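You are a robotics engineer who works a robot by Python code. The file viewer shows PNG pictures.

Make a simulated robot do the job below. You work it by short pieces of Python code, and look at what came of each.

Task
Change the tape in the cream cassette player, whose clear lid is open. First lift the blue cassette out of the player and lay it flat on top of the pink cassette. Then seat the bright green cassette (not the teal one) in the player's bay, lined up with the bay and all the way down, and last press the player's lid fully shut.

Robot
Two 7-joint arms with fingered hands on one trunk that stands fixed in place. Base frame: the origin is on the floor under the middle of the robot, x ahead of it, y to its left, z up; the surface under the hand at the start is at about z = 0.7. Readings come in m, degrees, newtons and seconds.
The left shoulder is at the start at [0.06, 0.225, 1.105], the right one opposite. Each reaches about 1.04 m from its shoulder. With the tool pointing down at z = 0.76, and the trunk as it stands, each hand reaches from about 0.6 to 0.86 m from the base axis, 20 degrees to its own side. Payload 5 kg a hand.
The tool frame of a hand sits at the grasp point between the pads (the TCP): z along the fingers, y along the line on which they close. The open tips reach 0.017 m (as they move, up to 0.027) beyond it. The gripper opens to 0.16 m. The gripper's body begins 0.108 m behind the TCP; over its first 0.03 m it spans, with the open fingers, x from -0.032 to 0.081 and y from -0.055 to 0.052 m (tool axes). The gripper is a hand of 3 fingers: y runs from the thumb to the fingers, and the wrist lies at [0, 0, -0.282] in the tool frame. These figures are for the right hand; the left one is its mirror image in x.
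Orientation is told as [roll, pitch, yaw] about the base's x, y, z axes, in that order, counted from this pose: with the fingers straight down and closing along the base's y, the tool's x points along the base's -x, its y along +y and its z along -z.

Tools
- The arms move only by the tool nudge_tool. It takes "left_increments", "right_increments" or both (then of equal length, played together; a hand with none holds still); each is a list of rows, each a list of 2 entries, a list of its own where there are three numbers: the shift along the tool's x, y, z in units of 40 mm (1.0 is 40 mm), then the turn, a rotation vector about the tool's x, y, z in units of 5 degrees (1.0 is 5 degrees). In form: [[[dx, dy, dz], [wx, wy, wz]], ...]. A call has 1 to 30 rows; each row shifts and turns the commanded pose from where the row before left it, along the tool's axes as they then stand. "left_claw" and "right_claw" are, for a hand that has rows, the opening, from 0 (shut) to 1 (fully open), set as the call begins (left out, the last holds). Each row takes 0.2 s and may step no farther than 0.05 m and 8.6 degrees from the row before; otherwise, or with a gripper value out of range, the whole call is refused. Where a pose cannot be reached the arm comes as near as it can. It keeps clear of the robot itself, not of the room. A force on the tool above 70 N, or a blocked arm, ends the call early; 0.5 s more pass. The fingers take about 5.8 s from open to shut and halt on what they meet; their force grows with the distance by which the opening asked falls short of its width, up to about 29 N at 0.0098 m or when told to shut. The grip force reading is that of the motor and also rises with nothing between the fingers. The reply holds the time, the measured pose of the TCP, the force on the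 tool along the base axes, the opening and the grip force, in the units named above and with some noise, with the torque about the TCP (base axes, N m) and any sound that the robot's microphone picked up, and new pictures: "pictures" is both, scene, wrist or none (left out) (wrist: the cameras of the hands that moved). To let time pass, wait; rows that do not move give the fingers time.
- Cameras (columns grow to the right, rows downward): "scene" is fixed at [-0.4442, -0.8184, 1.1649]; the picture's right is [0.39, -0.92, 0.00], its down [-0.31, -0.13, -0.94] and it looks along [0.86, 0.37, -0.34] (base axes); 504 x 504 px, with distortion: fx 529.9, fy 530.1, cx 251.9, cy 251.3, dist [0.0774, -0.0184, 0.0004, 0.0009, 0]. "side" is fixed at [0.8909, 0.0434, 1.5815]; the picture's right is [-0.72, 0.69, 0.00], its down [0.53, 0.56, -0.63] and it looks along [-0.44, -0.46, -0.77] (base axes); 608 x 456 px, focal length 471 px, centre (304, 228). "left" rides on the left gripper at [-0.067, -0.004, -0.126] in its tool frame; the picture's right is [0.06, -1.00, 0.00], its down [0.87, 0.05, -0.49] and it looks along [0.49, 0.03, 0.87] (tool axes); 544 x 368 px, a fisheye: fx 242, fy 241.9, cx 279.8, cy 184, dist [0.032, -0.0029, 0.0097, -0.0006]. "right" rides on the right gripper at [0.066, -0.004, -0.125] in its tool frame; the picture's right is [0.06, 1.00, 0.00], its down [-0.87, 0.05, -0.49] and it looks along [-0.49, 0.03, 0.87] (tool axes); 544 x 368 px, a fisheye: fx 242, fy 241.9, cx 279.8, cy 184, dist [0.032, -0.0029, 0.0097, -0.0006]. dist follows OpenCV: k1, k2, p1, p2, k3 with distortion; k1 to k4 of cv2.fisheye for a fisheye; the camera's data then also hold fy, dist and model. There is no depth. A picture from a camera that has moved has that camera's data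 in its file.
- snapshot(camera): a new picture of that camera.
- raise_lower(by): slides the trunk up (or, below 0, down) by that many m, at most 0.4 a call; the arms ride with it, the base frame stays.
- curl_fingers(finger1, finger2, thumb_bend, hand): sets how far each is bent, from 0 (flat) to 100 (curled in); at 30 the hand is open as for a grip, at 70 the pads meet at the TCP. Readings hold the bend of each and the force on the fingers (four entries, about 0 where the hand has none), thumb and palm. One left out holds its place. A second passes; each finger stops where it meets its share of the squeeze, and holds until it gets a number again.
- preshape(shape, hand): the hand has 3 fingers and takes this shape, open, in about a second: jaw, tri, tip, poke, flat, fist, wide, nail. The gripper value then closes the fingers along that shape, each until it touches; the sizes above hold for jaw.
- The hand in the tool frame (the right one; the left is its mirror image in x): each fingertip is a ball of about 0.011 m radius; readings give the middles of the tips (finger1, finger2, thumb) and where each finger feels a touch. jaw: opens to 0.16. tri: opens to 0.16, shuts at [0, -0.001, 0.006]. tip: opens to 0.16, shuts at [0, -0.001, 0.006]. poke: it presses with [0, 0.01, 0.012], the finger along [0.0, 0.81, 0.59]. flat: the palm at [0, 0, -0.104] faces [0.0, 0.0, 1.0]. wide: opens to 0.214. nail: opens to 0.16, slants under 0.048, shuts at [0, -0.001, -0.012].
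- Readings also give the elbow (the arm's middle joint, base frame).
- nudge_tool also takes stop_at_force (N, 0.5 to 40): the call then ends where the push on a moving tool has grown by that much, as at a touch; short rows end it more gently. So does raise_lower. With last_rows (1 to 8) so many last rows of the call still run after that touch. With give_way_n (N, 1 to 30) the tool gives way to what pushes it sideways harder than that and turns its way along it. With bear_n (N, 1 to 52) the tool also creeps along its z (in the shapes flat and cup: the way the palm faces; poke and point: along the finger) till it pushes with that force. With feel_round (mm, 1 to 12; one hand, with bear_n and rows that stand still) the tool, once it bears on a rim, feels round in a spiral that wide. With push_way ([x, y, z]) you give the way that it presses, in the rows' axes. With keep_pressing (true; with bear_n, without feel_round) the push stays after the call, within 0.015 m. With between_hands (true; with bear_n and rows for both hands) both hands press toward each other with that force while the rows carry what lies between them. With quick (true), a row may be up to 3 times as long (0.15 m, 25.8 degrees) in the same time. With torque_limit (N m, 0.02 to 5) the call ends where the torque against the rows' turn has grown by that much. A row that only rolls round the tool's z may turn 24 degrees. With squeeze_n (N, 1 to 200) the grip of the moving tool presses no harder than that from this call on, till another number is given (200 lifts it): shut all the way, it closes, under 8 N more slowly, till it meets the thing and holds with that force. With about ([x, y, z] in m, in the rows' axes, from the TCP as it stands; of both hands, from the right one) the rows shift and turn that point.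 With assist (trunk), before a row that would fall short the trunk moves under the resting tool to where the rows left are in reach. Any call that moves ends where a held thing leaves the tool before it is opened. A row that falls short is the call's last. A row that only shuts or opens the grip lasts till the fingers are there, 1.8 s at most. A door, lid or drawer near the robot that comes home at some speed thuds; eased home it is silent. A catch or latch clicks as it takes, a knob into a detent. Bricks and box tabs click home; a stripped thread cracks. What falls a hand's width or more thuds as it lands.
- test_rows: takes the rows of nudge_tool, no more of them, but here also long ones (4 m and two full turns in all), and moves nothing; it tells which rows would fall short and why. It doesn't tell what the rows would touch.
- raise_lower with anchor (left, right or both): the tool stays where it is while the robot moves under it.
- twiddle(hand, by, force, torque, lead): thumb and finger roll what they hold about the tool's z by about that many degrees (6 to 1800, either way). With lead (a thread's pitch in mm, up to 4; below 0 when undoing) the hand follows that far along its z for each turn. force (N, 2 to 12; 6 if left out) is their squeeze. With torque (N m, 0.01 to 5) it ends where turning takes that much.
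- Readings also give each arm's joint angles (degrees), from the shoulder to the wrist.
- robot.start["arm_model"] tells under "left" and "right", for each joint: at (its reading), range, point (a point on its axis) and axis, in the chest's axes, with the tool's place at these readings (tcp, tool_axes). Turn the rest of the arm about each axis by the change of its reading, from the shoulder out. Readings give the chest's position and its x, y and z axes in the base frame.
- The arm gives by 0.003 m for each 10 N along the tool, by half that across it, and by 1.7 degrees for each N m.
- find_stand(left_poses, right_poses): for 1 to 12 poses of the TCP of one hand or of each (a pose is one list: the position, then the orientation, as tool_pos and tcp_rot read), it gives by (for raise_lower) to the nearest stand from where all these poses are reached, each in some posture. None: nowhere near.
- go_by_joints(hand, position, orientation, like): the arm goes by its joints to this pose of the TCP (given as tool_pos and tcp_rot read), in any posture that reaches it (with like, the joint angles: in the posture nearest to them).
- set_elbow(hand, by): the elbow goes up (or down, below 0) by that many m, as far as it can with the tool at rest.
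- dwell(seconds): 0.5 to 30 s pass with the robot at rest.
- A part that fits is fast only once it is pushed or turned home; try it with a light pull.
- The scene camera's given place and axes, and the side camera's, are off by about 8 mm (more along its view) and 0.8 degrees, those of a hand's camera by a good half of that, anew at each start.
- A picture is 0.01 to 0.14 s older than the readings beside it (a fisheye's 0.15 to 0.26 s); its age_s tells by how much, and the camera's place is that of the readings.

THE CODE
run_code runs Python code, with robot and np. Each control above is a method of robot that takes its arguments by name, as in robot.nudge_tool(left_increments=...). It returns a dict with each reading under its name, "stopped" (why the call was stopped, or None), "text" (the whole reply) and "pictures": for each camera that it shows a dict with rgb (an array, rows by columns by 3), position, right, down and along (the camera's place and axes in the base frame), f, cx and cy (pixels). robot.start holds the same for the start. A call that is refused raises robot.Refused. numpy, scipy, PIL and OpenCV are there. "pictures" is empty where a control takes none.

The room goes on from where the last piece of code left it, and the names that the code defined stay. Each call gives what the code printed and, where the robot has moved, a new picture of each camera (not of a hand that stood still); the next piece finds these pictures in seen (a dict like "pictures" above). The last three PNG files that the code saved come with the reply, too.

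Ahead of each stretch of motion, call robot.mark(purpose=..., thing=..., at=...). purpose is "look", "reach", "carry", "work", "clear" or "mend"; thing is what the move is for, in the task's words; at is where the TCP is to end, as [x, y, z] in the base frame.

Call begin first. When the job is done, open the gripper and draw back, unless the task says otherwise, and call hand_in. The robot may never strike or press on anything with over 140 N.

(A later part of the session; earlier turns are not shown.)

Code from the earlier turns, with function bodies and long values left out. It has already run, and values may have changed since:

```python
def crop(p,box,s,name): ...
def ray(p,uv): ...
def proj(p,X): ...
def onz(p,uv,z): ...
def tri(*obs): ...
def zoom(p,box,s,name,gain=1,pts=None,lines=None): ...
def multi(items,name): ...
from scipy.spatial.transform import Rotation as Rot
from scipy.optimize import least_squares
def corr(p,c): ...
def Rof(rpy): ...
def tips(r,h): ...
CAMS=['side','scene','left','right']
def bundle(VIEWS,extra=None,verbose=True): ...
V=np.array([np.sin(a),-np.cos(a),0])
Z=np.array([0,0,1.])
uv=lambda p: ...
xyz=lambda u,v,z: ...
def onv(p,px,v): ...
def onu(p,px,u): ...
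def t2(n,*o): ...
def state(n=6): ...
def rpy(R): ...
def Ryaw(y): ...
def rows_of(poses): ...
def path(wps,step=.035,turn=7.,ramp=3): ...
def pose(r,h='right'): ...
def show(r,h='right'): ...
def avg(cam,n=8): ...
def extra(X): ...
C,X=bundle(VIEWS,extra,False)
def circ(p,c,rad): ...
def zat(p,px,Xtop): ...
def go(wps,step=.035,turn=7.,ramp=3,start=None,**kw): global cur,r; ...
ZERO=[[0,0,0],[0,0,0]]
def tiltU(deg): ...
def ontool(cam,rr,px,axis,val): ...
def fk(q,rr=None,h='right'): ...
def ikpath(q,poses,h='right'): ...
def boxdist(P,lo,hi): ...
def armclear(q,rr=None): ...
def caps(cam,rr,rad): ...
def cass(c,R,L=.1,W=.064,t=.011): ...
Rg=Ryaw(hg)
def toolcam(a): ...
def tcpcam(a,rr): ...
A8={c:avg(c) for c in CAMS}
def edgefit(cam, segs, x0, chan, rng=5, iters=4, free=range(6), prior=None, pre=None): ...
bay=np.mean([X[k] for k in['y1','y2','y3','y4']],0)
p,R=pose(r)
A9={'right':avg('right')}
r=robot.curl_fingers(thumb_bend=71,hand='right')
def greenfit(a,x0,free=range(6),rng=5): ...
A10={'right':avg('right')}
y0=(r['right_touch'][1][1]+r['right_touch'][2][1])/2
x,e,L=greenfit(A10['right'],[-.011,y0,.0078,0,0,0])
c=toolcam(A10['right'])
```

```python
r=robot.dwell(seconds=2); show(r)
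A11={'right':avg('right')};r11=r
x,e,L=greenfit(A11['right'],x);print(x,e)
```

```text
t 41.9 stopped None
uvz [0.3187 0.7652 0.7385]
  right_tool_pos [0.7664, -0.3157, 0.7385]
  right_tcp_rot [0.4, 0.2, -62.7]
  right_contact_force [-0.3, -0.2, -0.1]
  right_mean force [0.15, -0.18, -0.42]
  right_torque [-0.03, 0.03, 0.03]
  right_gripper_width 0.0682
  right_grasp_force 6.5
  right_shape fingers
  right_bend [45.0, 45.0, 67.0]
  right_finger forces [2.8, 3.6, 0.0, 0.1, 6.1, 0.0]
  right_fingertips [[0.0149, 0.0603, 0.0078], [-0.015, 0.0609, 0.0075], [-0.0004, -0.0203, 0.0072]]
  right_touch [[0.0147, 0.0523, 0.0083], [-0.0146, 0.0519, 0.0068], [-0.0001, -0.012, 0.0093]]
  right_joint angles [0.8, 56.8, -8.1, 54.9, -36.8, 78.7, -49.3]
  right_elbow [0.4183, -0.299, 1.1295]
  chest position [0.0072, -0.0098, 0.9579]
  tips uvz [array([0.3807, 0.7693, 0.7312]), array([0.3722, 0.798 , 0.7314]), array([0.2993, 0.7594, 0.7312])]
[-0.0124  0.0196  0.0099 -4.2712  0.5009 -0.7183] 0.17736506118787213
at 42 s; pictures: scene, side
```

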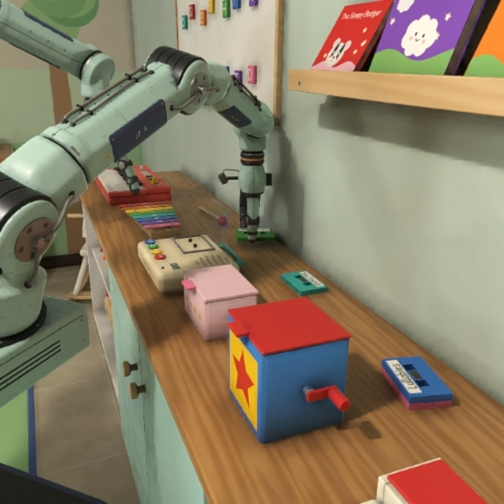

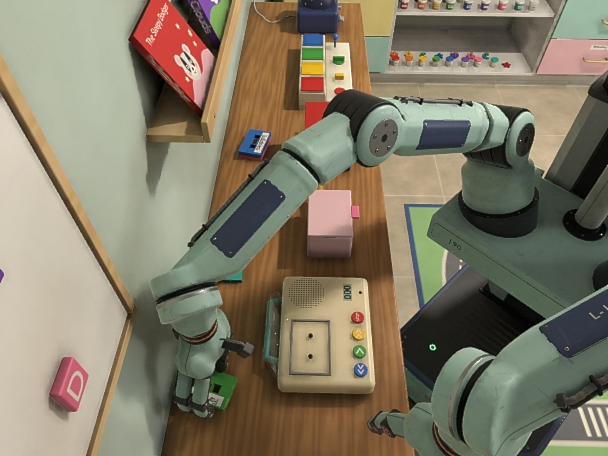

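```python
d=X['y2']+X['y3']-X['y1']-X['y4'];hb=np.degrees(np.arctan2(d[1],d[0]));print(uv(bay),hb)
Rb=tiltU(-1.5)@Ryaw(hb-180-.5)
print(uv(Rb[:,2]),uv(Rb[:,1]))
w=[(xyz(.317,.762,.77),Rg),(xyz(.305,.738,.86),Ryaw(-66)),(xyz(.295,.68,.905),Ryaw(-87)),(xyz(.28,.60,.905),Ryaw(-120)),(xyz(.274,.552,.86),Rb),(xyz(.274,.552,.805),Rb)]
ps=path([pose(r)]+w,step=.025,turn=6,ramp=4)
lid=(np.array([.195,.645,.745]),np.array([.33,.67,.858]))
body=np.array([[sx*.05-.0124,sy*.032+.02,.022] for sx in np.linspace(-1,1,5) for sy in np.linspace(-1,1,5)]+[[sx*.026,y,z] for sx in(-1,1) for y,z in[(.072,.015),(.082,-.015),(.086,-.052)]]+[[0,-.033,.02],[0,-.075,-.05],[.081,0,-.11]])
print([round(float(boxdist(p+body@R.T,*lid)),3) for p,R in ps])
print(robot.test_rows(right_increments=rows_of(ps))['text'])
```

```text
[0.2617 0.5903 0.7475] 45.069867482464055
[-0.      0.0262 -0.9997] [-0.0075  0.9996  0.0262]
[0.022, 0.022, 0.022, 0.032, 0.048, 0.043, 0.036, 0.026, 0.013, 0.015, 0.024, 0.025, 0.025, 0.025, 0.025, 0.025, 0.025, 0.019, 0.013, 0.02, 0.011, 0.011, 0.011, 0.008]
every row is in reach
right fingertips at the last pose, as now bent (base frame): [[0.637, -0.229, 0.8], [0.616, -0.25, 0.8], [0.569, -0.181, 0.797]]
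at 42 s; pictures: scene, side
```

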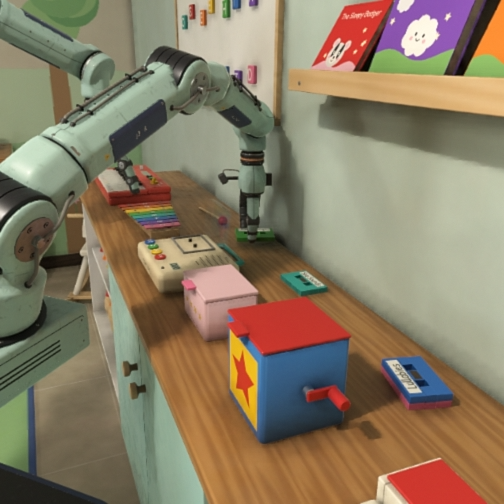

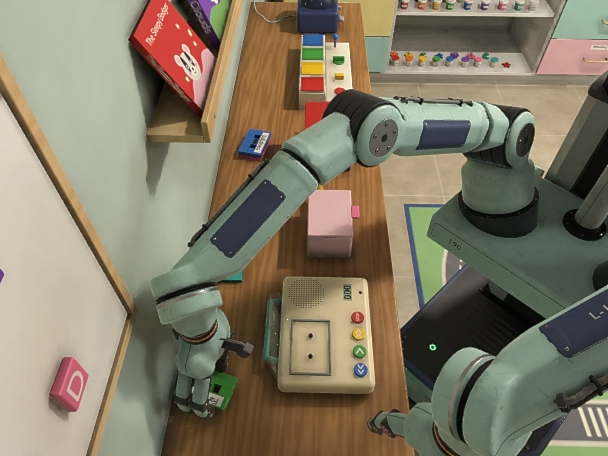

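```python
Rb=tiltU(-1.5)@Ryaw(hb-180-.8)
w=[(xyz(.317,.762,.77),Rg),(xyz(.305,.742,.875),Ryaw(-66)),(xyz(.295,.68,.915),Ryaw(-87)),(xyz(.28,.595,.912),Ryaw(-120)),(xyz(.274,.55,.865),Rb),(xyz(.274,.552,.795),Rb)]
go(w,step=.027,turn=6,ramp=4)
show(r)
A12={c:avg(c) for c in CAMS};r12=r
B12={c:corr(A12[c],C[c]) for c in CAMS}
xg,e,L=greenfit(A12['right'],x);print(xg,e)
c=tcpcam(A12['right'],r)
Y=[X[k] for k in['y1','y2','y3','y4','y1']]
zoom(c,(190,60,490,270),5,'a.png',lines=[Y],pts=np.array([X[k] for k in['kr','ky','kg','kb','dot','cnt']]))
zoom(B12['side'],(250,270,370,400),8,'b.png')
```

```text
rows 23 err uvz [-0.0001  0.0007 -0.0004]
t 46.9 stopped None
uvz [0.2739 0.5527 0.7946]
  right_tool_pos [0.5845, -0.1972, 0.7946]
  right_tcp_rot [1.8, -0.1, -135.7]
  right_contact_force [0.2, -0.3, -0.2]
  right_torque [0.0, 0.04, -0.05]
  right_gripper_width 0.0682
  right_grasp_force 6.0
  right_shape fingers
  right_bend [45.0, 45.0, 67.0]
  right_finger forces [2.8, 3.6, 0.0, 0.1, 5.9, 0.0]
  right_fingertips [[0.0149, 0.0603, 0.0078], [-0.015, 0.0609, 0.0075], [-0.0004, -0.0203, 0.0072]]
  right_touch [[0.0145, 0.0514, 0.0081], [-0.0154, 0.0519, 0.0074], [-0.0005, -0.0123, 0.0096]]
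  right_joint angles [-26.9, 33.0, -23.5, 104.0, -27.4, 54.9, 46.5]
  right_elbow [0.2895, -0.2393, 1.2848]
  right joints allow a turn about the tool's z of [250.0, -240.0]
  chest position [0.0072, -0.0097, 0.9579]
  tips uvz [array([0.288 , 0.6134, 0.7887]), array([0.2581, 0.6137, 0.789 ]), array([0.2737, 0.5327, 0.7868])]
[-0.0123  0.0195  0.0098 -3.7417  0.2862 -0.4567] 0.28917320025990223
at 47 s; pictures: scene, right, side, a.png, b.png
```

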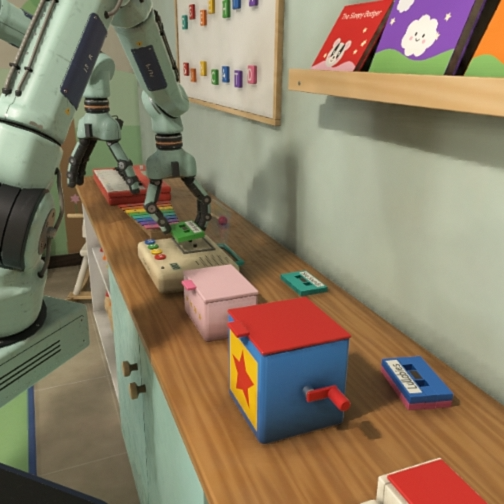

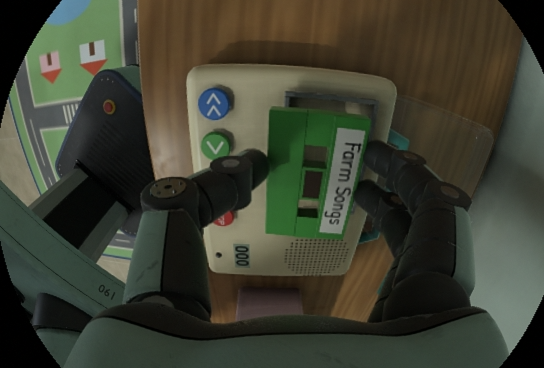

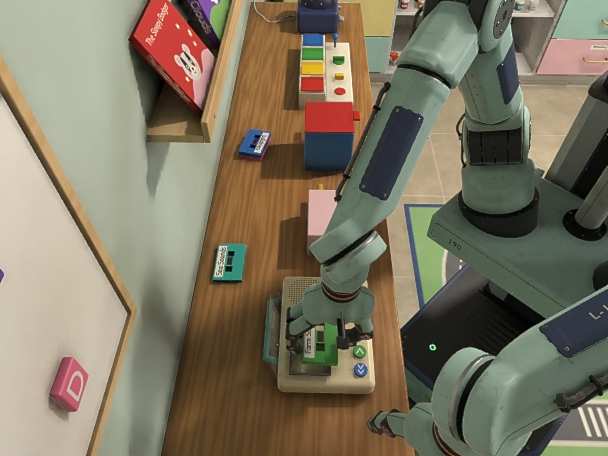

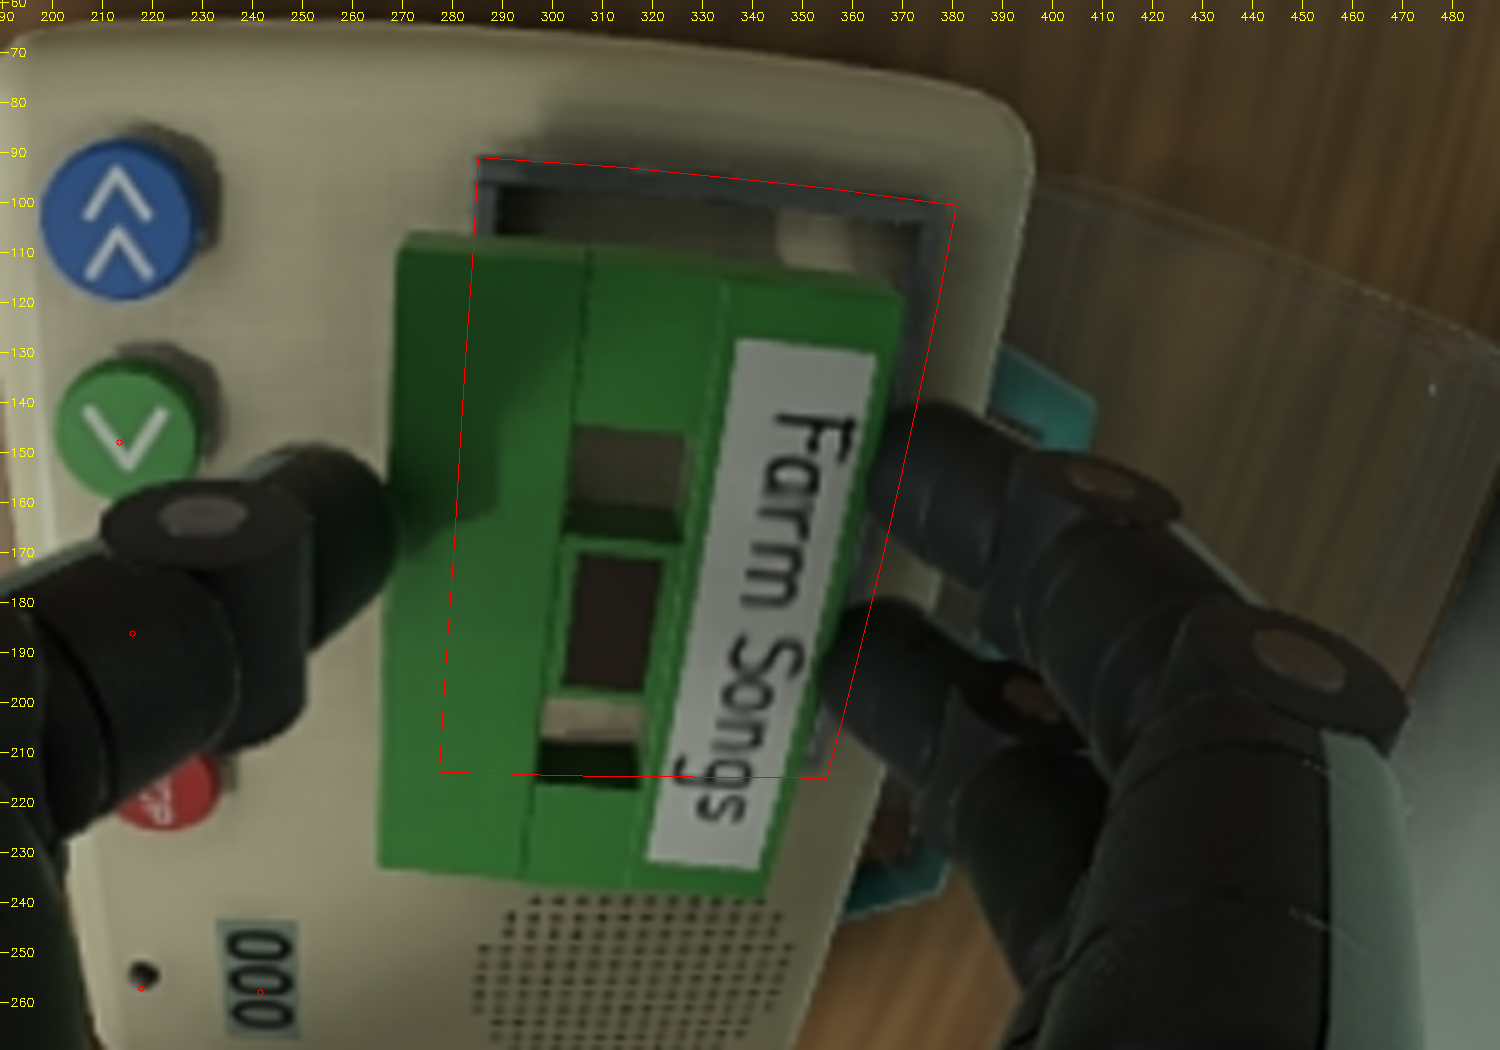

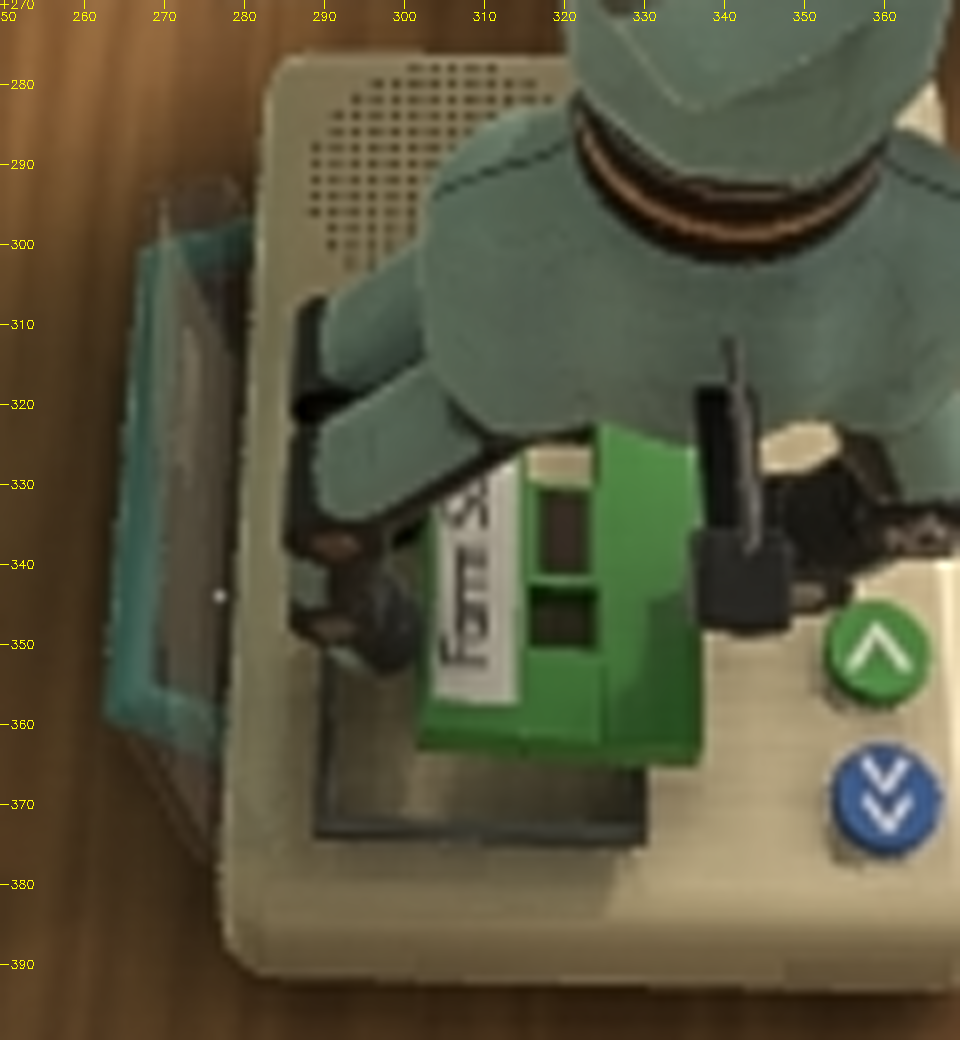

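```python
def fitplayer(a,rr,o):
    c=tcpcam(a,rr);ks=list(o)
    def W(x): return (np.array([X[k] for k in ks])-bay)@Rot.from_rotvec([0,0,np.radians(x[3])]).as_matrix().T+bay+xyz(*x[:3])
    s=least_squares(lambda x:np.r_[(proj(c,W(x))-np.array([o[k] for k in ks])).ravel(),x[2]/.002],np.zeros(4),x_scale=[.001]*3+[1])
    return s.x,np.round(s.fun,1)
print(fitplayer(A12['right'],r,dict(y2=(380.6,100.3),y3=(284,90.4),kb=(213.1,104.1),kg=(214.7,146.4),dot=(218.3,254.5),cnt=(241.3,255.4))))
p,R=pose(r);Rc=R@Rot.from_rotvec(np.radians(xg[3:])).as_matrix();print(uv(p+R@xg[:3]),rpy(Rc))
c=tcpcam(A12['right'],r)
LID=[[xyz(.326,.632,.748),xyz(.326,.650,.837),xyz(.198,.650,.837)],[xyz(.326,.649,.745),xyz(.326,.667,.834),xyz(.198,.667,.834)]]
multi([(c,(375,85,510,235),6,dict(gain=3)),(c,(375,85,510,235),6,dict(gain=3,lines=LID))],'a.png')
multi([(B12['side'],(258,285,345,385),8,dict(lines=cass(p+R@xg[:3],Rc)[:1]+[Y]+LID)),(B12['scene'],(145,185,240,265),9,dict(gain=1.3,lines=cass(p+R@xg[:3],Rc)[:1]+LID))],'b.png')
```

```text
(array([ 0.0001,  0.0001, -0.0026, -0.1356]), array([-0.9, -0.2,  1.4, -0.1, -0.3, -0.6, -0.4,  0.1, -0.2,  0.8,  0.3,
        0.7, -1.3]))
[0.2613 0.5724 0.7855] [   5.5419    0.1563 -135.226 ]
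at 47 s; pictures: a.png, b.png
```

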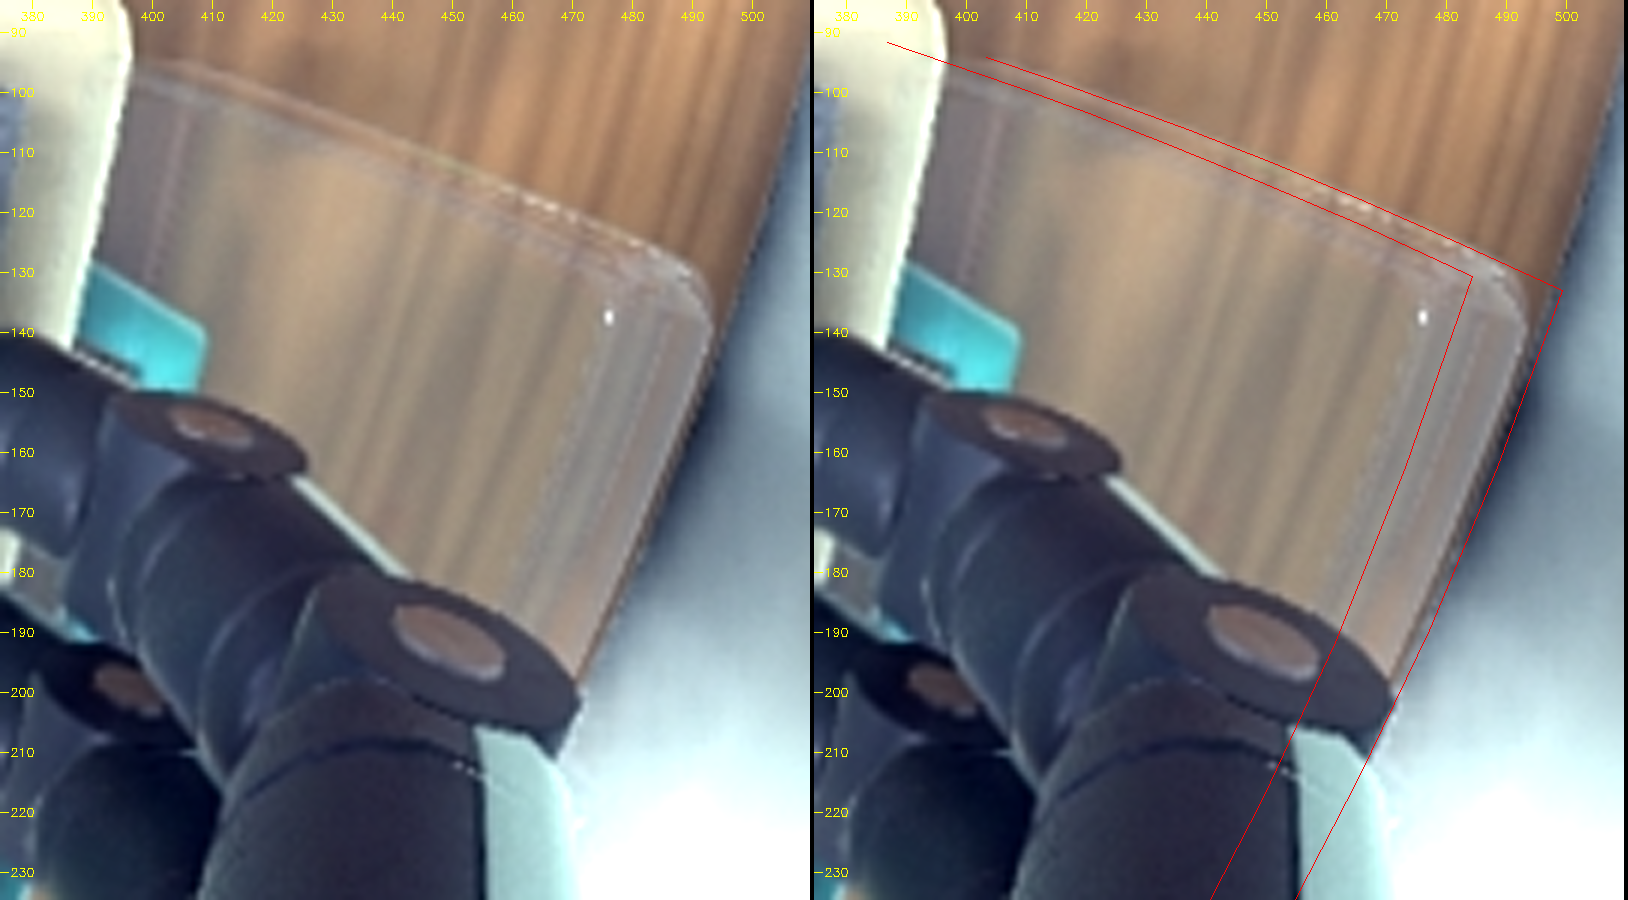

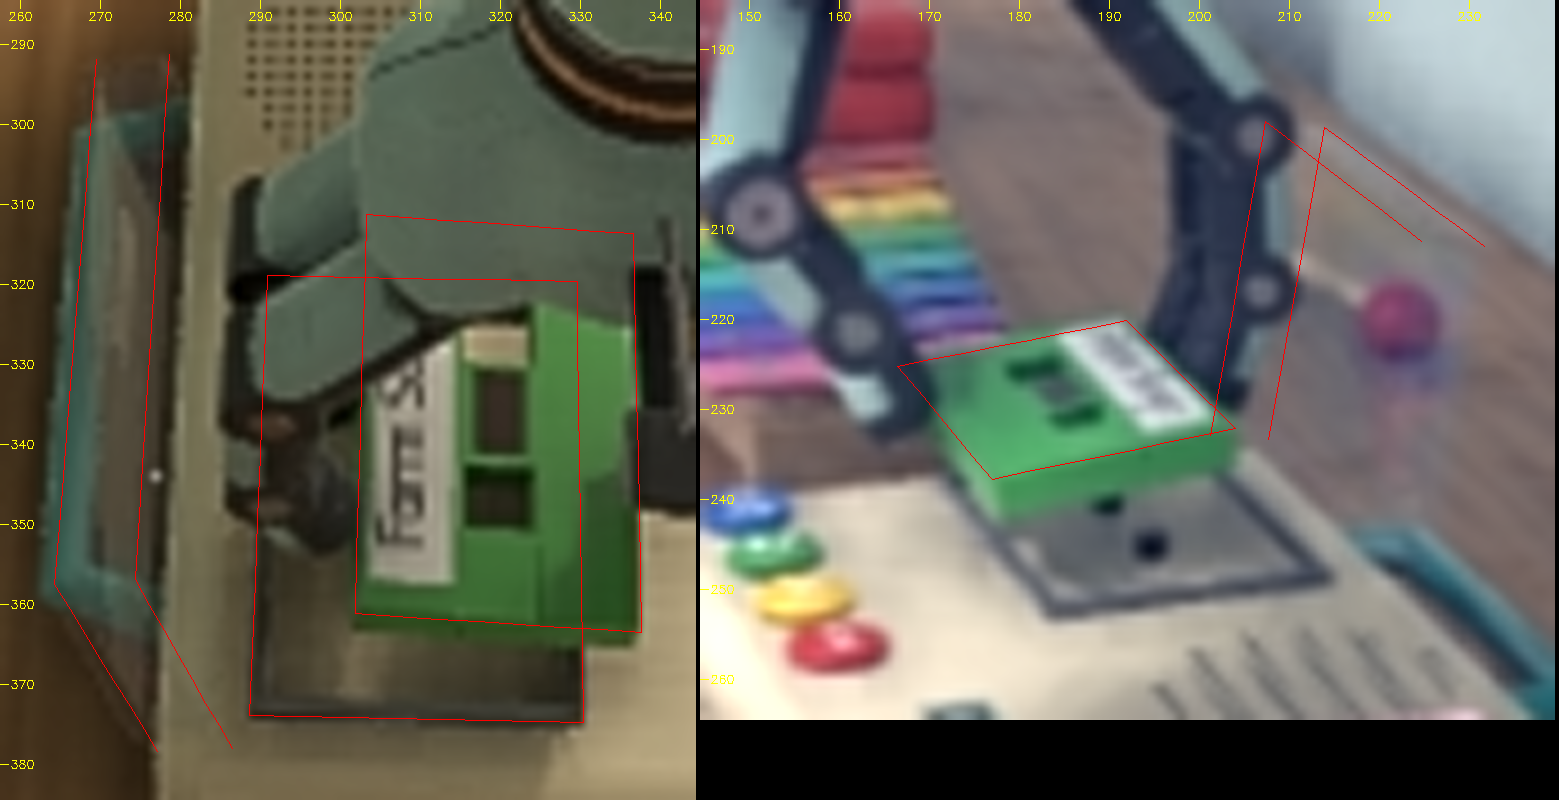

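```python
Rb=tiltU(-1.3)@Ryaw(hb-180-.6)
go([(xyz(.2743,.559,.780),Rb),(xyz(.2743,.568,.7745),Rb)],step=.005,ramp=2,stop_at_force=3)
show(r)
def check():
    global A13,B13,xg
    A13={c:avg(c,6) for c in CAMS};B13={c:corr(A13[c],C[c]) for c in CAMS}
    xg,e,L=greenfit(A13['right'],xg,rng=3);print(xg,e)
    p,R=pose(r);Rc=R@Rot.from_rotvec(np.radians(xg[3:])).as_matrix();print('bottom centre',uv(p+R@xg[:3]+Rc[:,2]*.0115),rpy(Rc))
    c=tcpcam(A13['right'],r);c['f32']=c['f32']*1.5
    zoom(c,(180,70,480,290),5,'a.png',lines=[Y],pts=np.array([X[k] for k in['kr','ky','kg','kb','dot','cnt']]))
    multi([(B13['side'],(258,285,345,385),8),(B13['left'],(450,95,544,215),7)],'b.png')
check()
```

```text
rows 7 err uvz [ 0.0006 -0.0011 -0.0005]
t 48.6 stopped None
uvz [0.2749 0.5669 0.774 ]
  right_tool_pos [0.5952, -0.2065, 0.774]
  right_tcp_rot [1.1, 0.2, -135.6]
  right_contact_force [-1.0, 0.3, 0.1]
  right_torque [0.02, 0.0, -0.04]
  right_gripper_width 0.0682
  right_grasp_force 6.2
  right_shape fingers
  right_bend [45.0, 45.0, 67.0]
  right_finger forces [2.9, 3.6, 0.0, 0.0, 5.9, 0.0]
  right_fingertips [[0.0149, 0.0603, 0.0078], [-0.015, 0.0609, 0.0075], [-0.0004, -0.0203, 0.0072]]
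  right_touch [[0.0148, 0.0516, 0.0084], [-0.0141, 0.0518, 0.0074], [-0.0002, -0.0124, 0.01]]
  right_joint angles [-24.0, 35.3, -22.8, 102.6, -25.8, 52.9, 44.9]
  right_elbow [0.3042, -0.2447, 1.2772]
  right joints allow a turn about the tool's z of [250.0, -240.0]
  chest position [0.0072, -0.0097, 0.9579]
  tips uvz [array([0.2891, 0.6275, 0.7674]), array([0.2592, 0.6278, 0.7676]), array([0.2747, 0.5467, 0.7664])]
[-0.0123  0.0196  0.0099 -4.2648  0.4972 -0.7759] 0.1932562482136667
bottom centre [0.2625 0.5877 0.753 ] [   5.3709    0.6525 -134.7974]
at 49 s; pictures: scene, right, side, a.png, b.png
```

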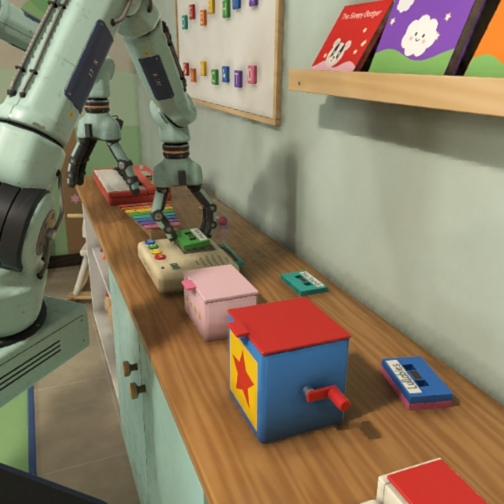

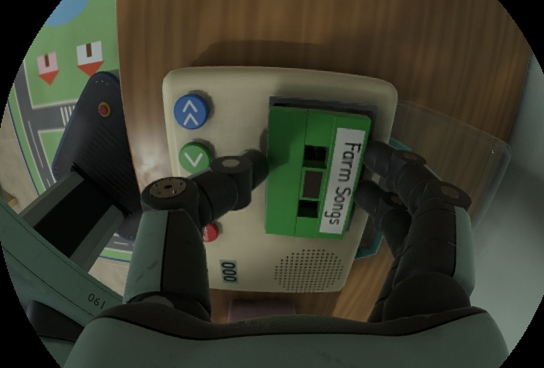

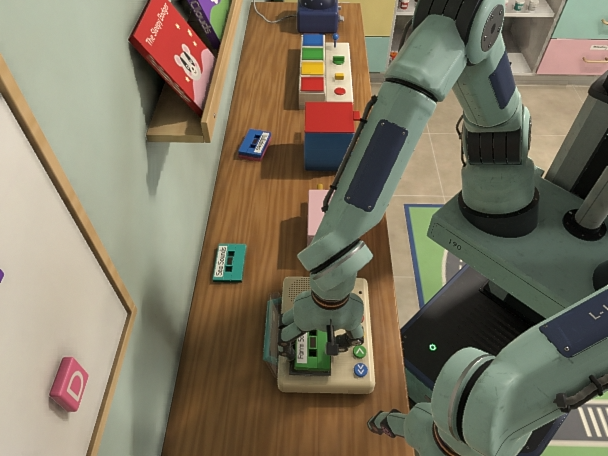

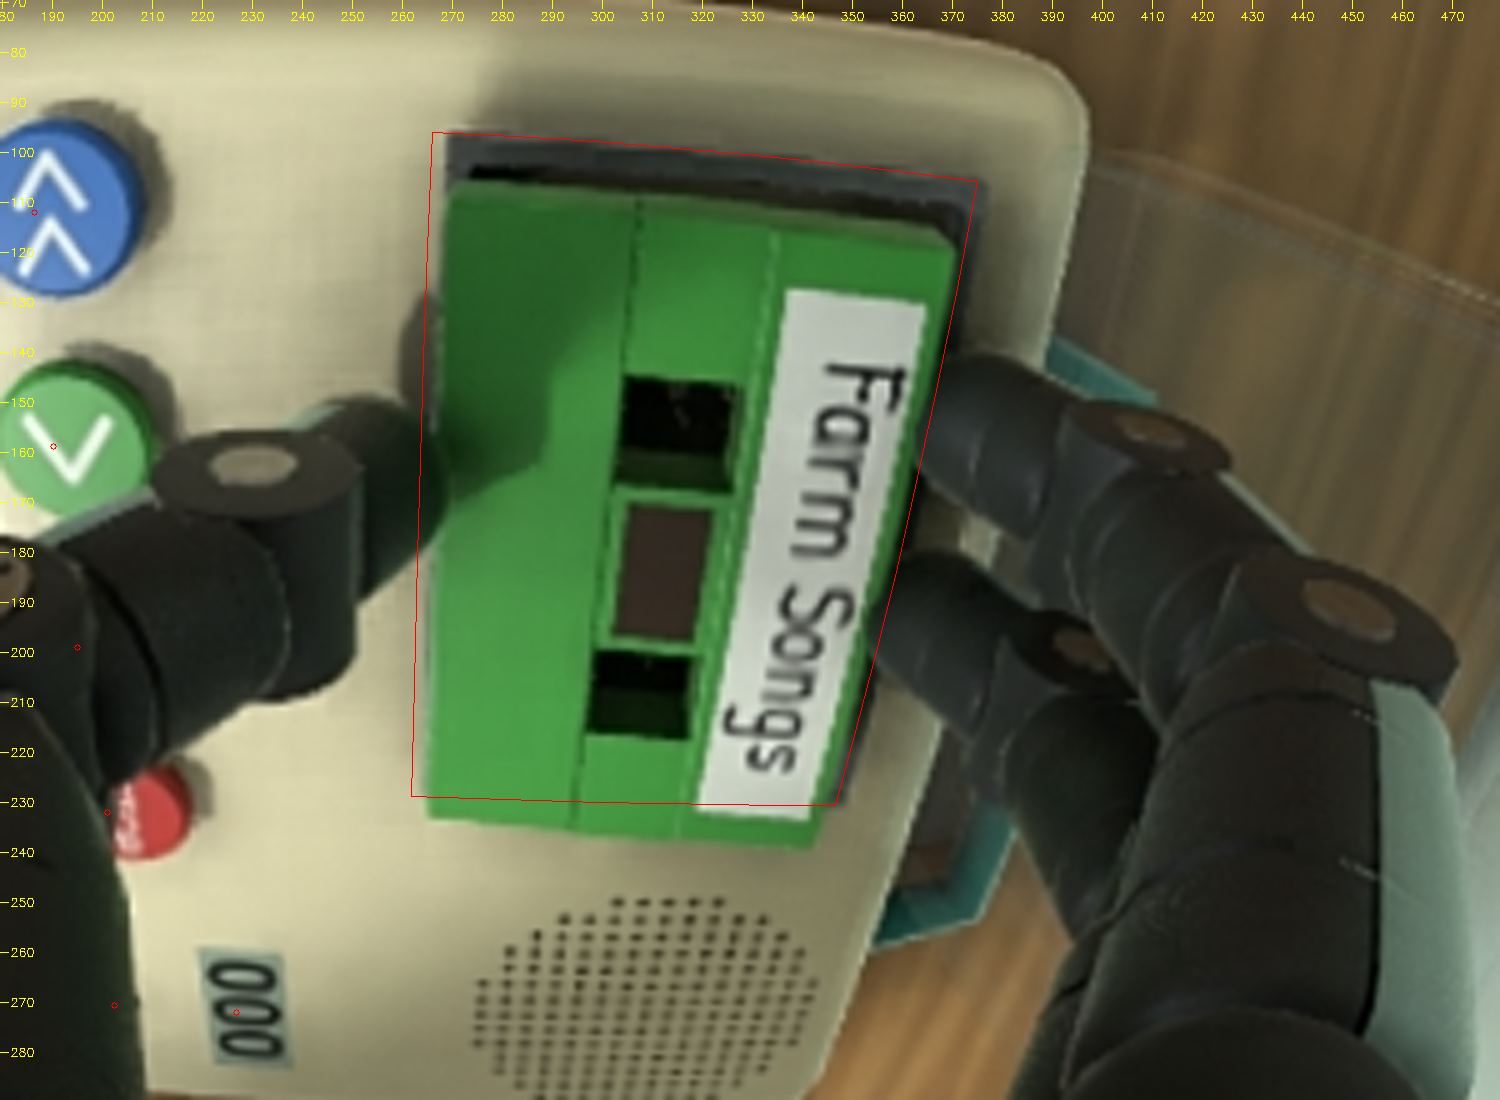

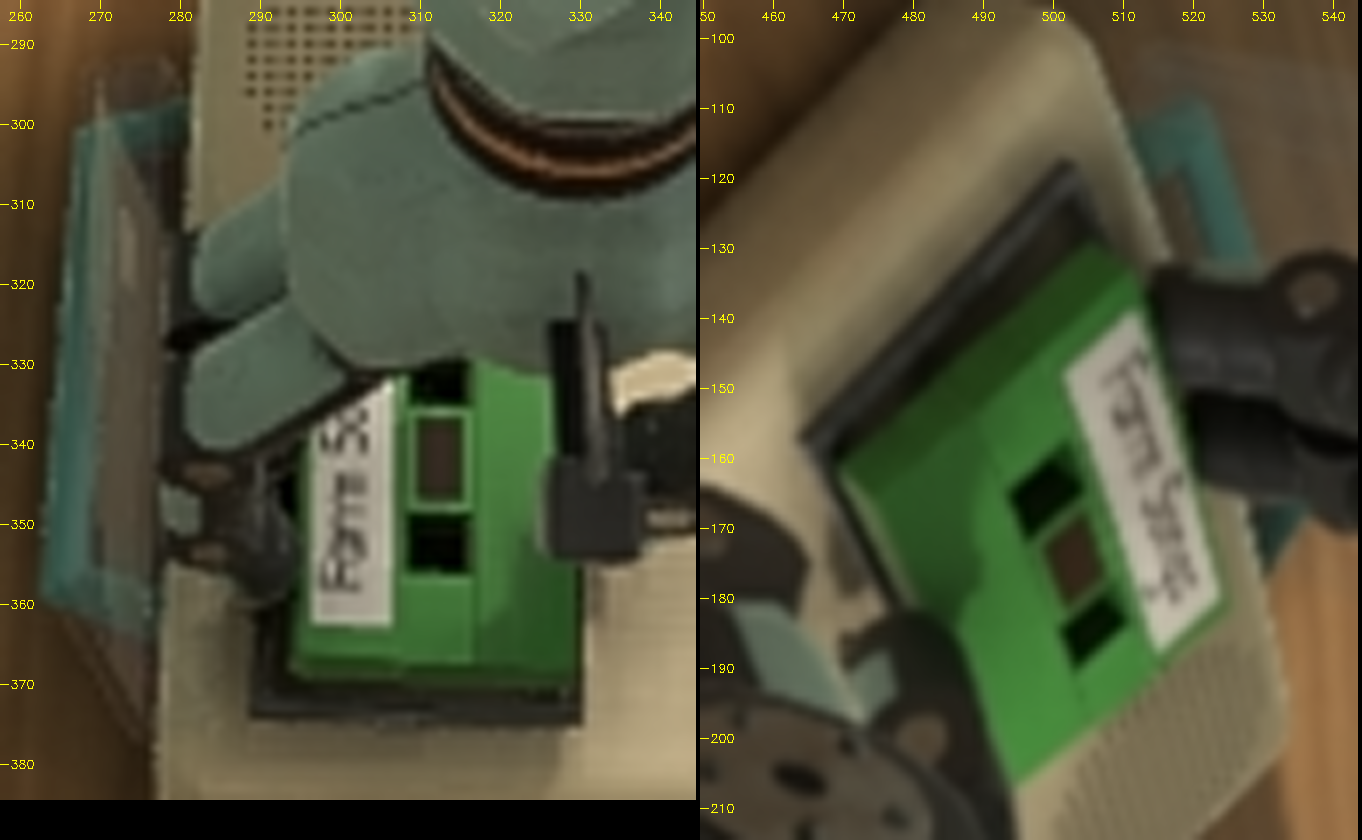

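```python
print(fitplayer(A13['right'],r,dict(y2=(377.3,105.8),y3=(268.3,95.3),y1=(348.7,231),kb=(190.6,112),cnt=(228.6,271.7))))
Rb=tiltU(-.5)@Ryaw(hb-180-.6)
go([(xyz(.2744,.5702,.7715),Rb),(xyz(.2744,.5705,.763),Rb)],step=.0015,ramp=1,stop_at_force=2)
show(r)
check()
```

```text
(array([ 0.0001,  0.0021, -0.0005, -0.034 ]), array([ 0.1,  0.2,  0.9,  0.6, -0.1, -0.8, -1.2, -0.3,  0.1,  0.1, -0.3]))
rows 9 err uvz [-0.0001  0.0006  0.0057]
t 50.4 stopped stopped in row 7 (right hand): the force on the tool changed by as much as was asked; the commanded pose now lies on the row's line, as far along as the tool got
uvz [0.2743 0.5711 0.7687]
  right_tool_pos [0.5978, -0.2099, 0.7687]
  right_tcp_rot [0.5, 0.4, -135.7]
  right_contact_force [0.7, 1.7, -0.3]
  right_torque [0.02, 0.01, 0.01]
  right_gripper_width 0.0677
  right_grasp_force 6.9
  right_shape fingers
  right_bend [45.0, 45.0, 67.0]
  right_finger forces [4.1, 3.7, 0.1, 0.0, 6.3, 0.0]
  right_fingertips [[0.0149, 0.0603, 0.0078], [-0.0158, 0.0605, 0.0068], [-0.0004, -0.0203, 0.0072]]
  right_touch [[0.0154, 0.0545, 0.0096], [-0.0154, 0.0528, 0.0078], [-0.0002, -0.0119, 0.0105]]
  right_joint angles [-22.7, 35.9, -22.3, 102.0, -25.2, 52.8, 43.8]
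  right_elbow [0.3087, -0.2437, 1.2722]
  right joints allow a turn about the tool's z of [250.0, -240.0]
  chest position [0.0071, -0.0096, 0.9579]
  tips uvz [array([0.2885, 0.6317, 0.7615]), array([0.2578, 0.6315, 0.7623]), array([0.2742, 0.5509, 0.7613])]
[-0.0124  0.0193  0.0098 -4.5811  1.0252 -0.8008] 0.17795370673862954
bottom centre [0.262  0.5914 0.7476] [   5.0945    1.3847 -134.8502]
at 50 s; pictures: scene, right, side, a.png, b.png
```

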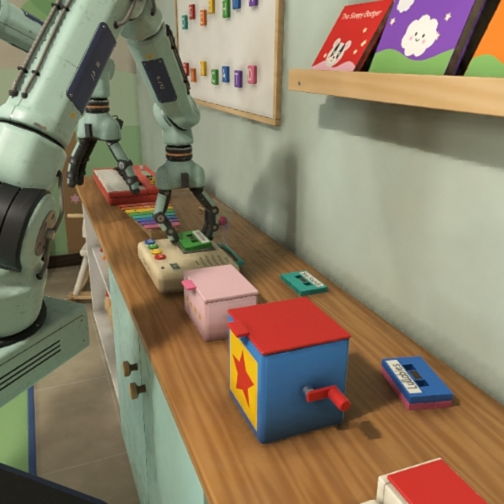

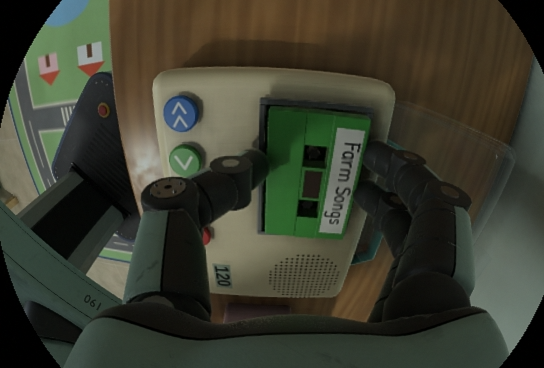

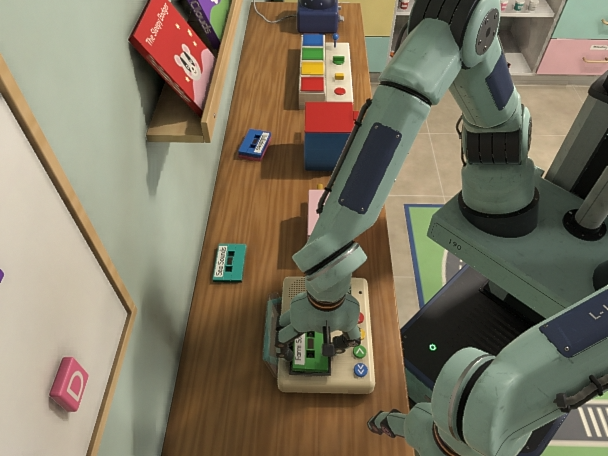

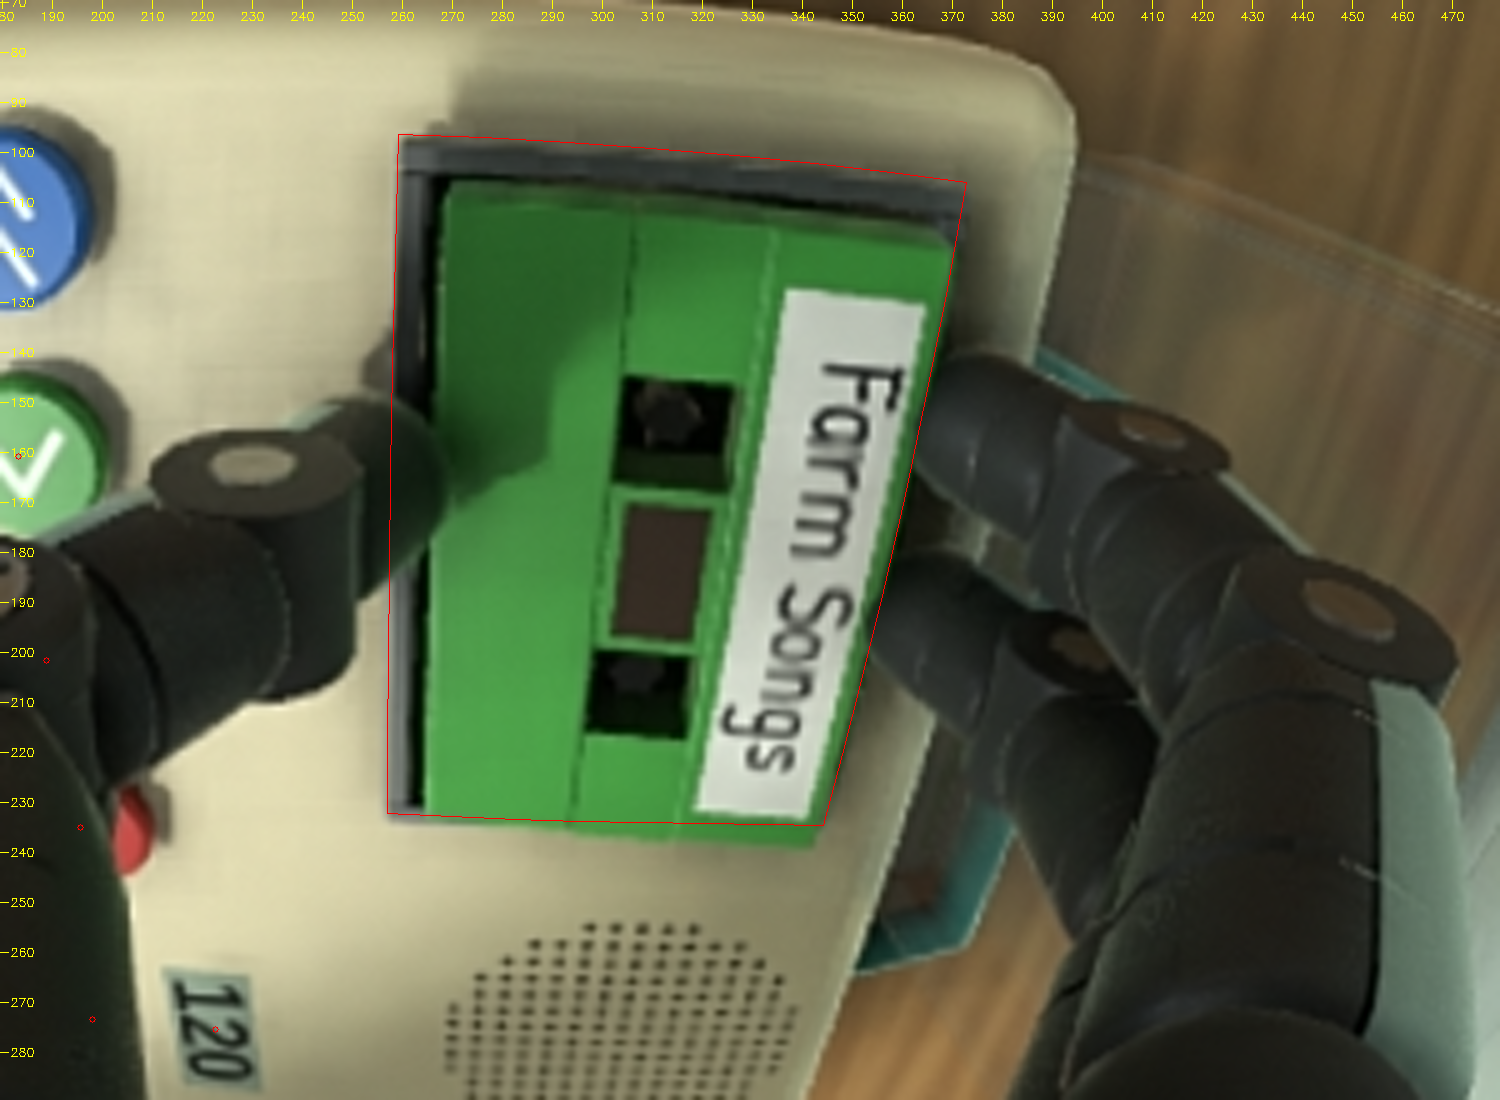

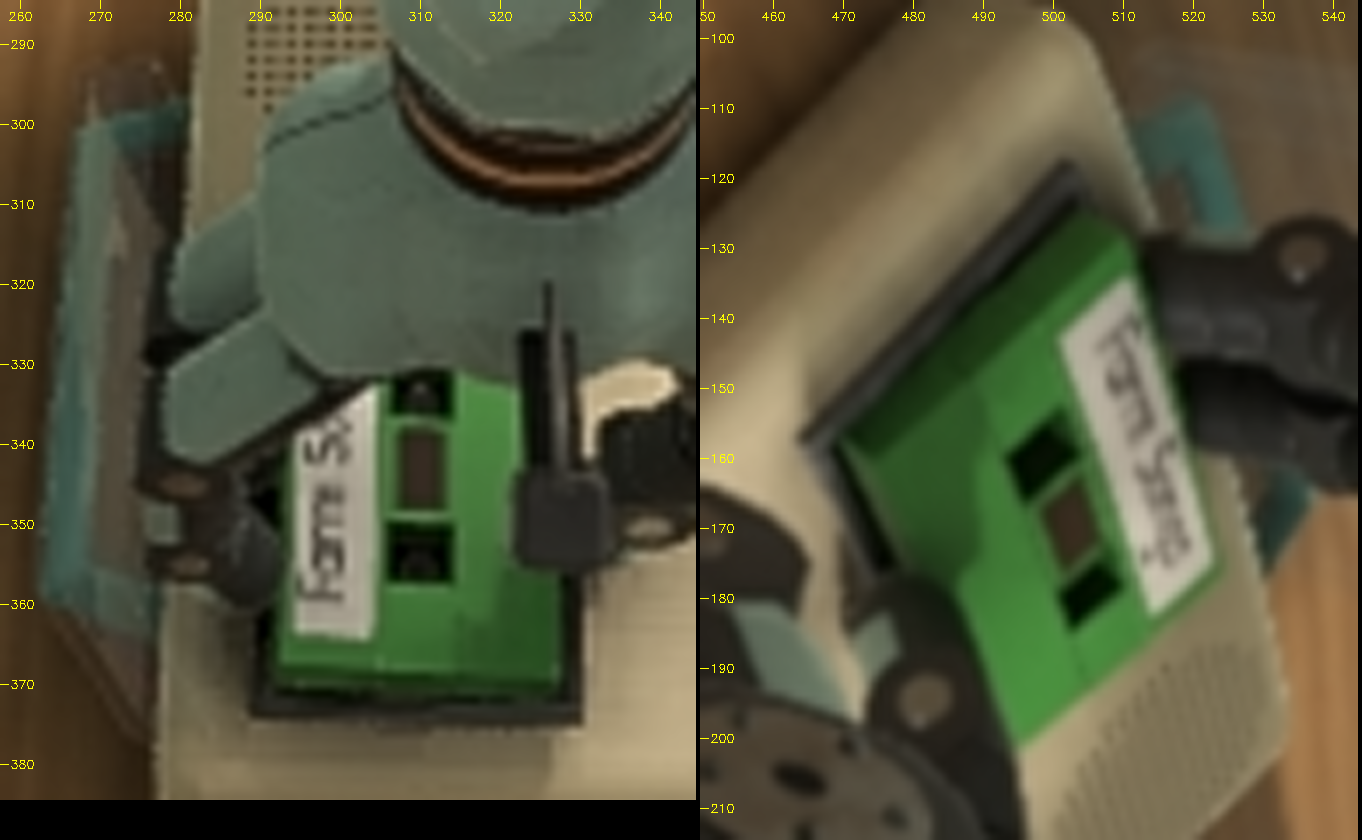

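```python
robot.mark(purpose='clear',thing='bright green cassette',at=list(map(float,xyz(.268,.556,.783))))
r=robot.curl_fingers(finger1=44.5,finger2=44.5,thumb_bend=63,hand='right'); show(r)
print([l for l in r['text'].split('\n') if not l.startswith(('left','right'))])
xg=np.array([-.0124,.018,.013,0,0,-.7])
check()
```

```text
t 51.3 stopped None
uvz [0.2753 0.5705 0.7705]
  right_tool_pos [0.5981, -0.2087, 0.7705]
  right_tcp_rot [0.5, 0.4, -135.8]
  right_contact_force [-2.9, 2.4, 1.1]
  right_mean force [-1.72, 1.72, 0.98]
  right_torque [-0.02, -0.02, -0.02]
  right_gripper_width 0.0819
  right_grasp_force 1.8
  right_shape fingers
  right_bend [42.0, 42.0, 62.0]
  right_finger forces [1.5, 1.6, 0.0, 0.0, 0.1, 0.0]
  right_fingertips [[0.0147, 0.0657, 0.0063], [-0.0149, 0.0661, 0.006], [0.0003, -0.0304, 0.0058]]
  right_touch [[0.0095, 0.0701, 0.0173], [-0.0212, 0.07, 0.0171], None]
  right_joint angles [-22.9, 35.8, -22.4, 102.0, -25.2, 52.8, 43.9]
  right_elbow [0.3089, -0.2484, 1.2703]
  chest position [0.007, -0.0095, 0.9579]
  tips uvz [array([0.2892, 0.6364, 0.7649]), array([0.2596, 0.6364, 0.765 ]), array([0.2761, 0.5402, 0.7644])]
['time_s: 51.3', 'trunk travel left (down, up): [-0.343, 0.247]', 'chest position: [0.007, -0.0095, 0.9579]', 'chest axes: [[1.0, 0.0001, -0.0067], [-0.0001, 1.0, 0.0097], [0.0067, -0.0097, 0.9999]]']
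[-0.0136  0.0185  0.0106 -2.3715  5.7269 -2.5609] 0.20044043375725293
bottom centre [0.2628 0.5895 0.7486] [   3.0281    6.046  -133.061 ]
at 51 s; pictures: scene, right, side, a.png, b.png
```

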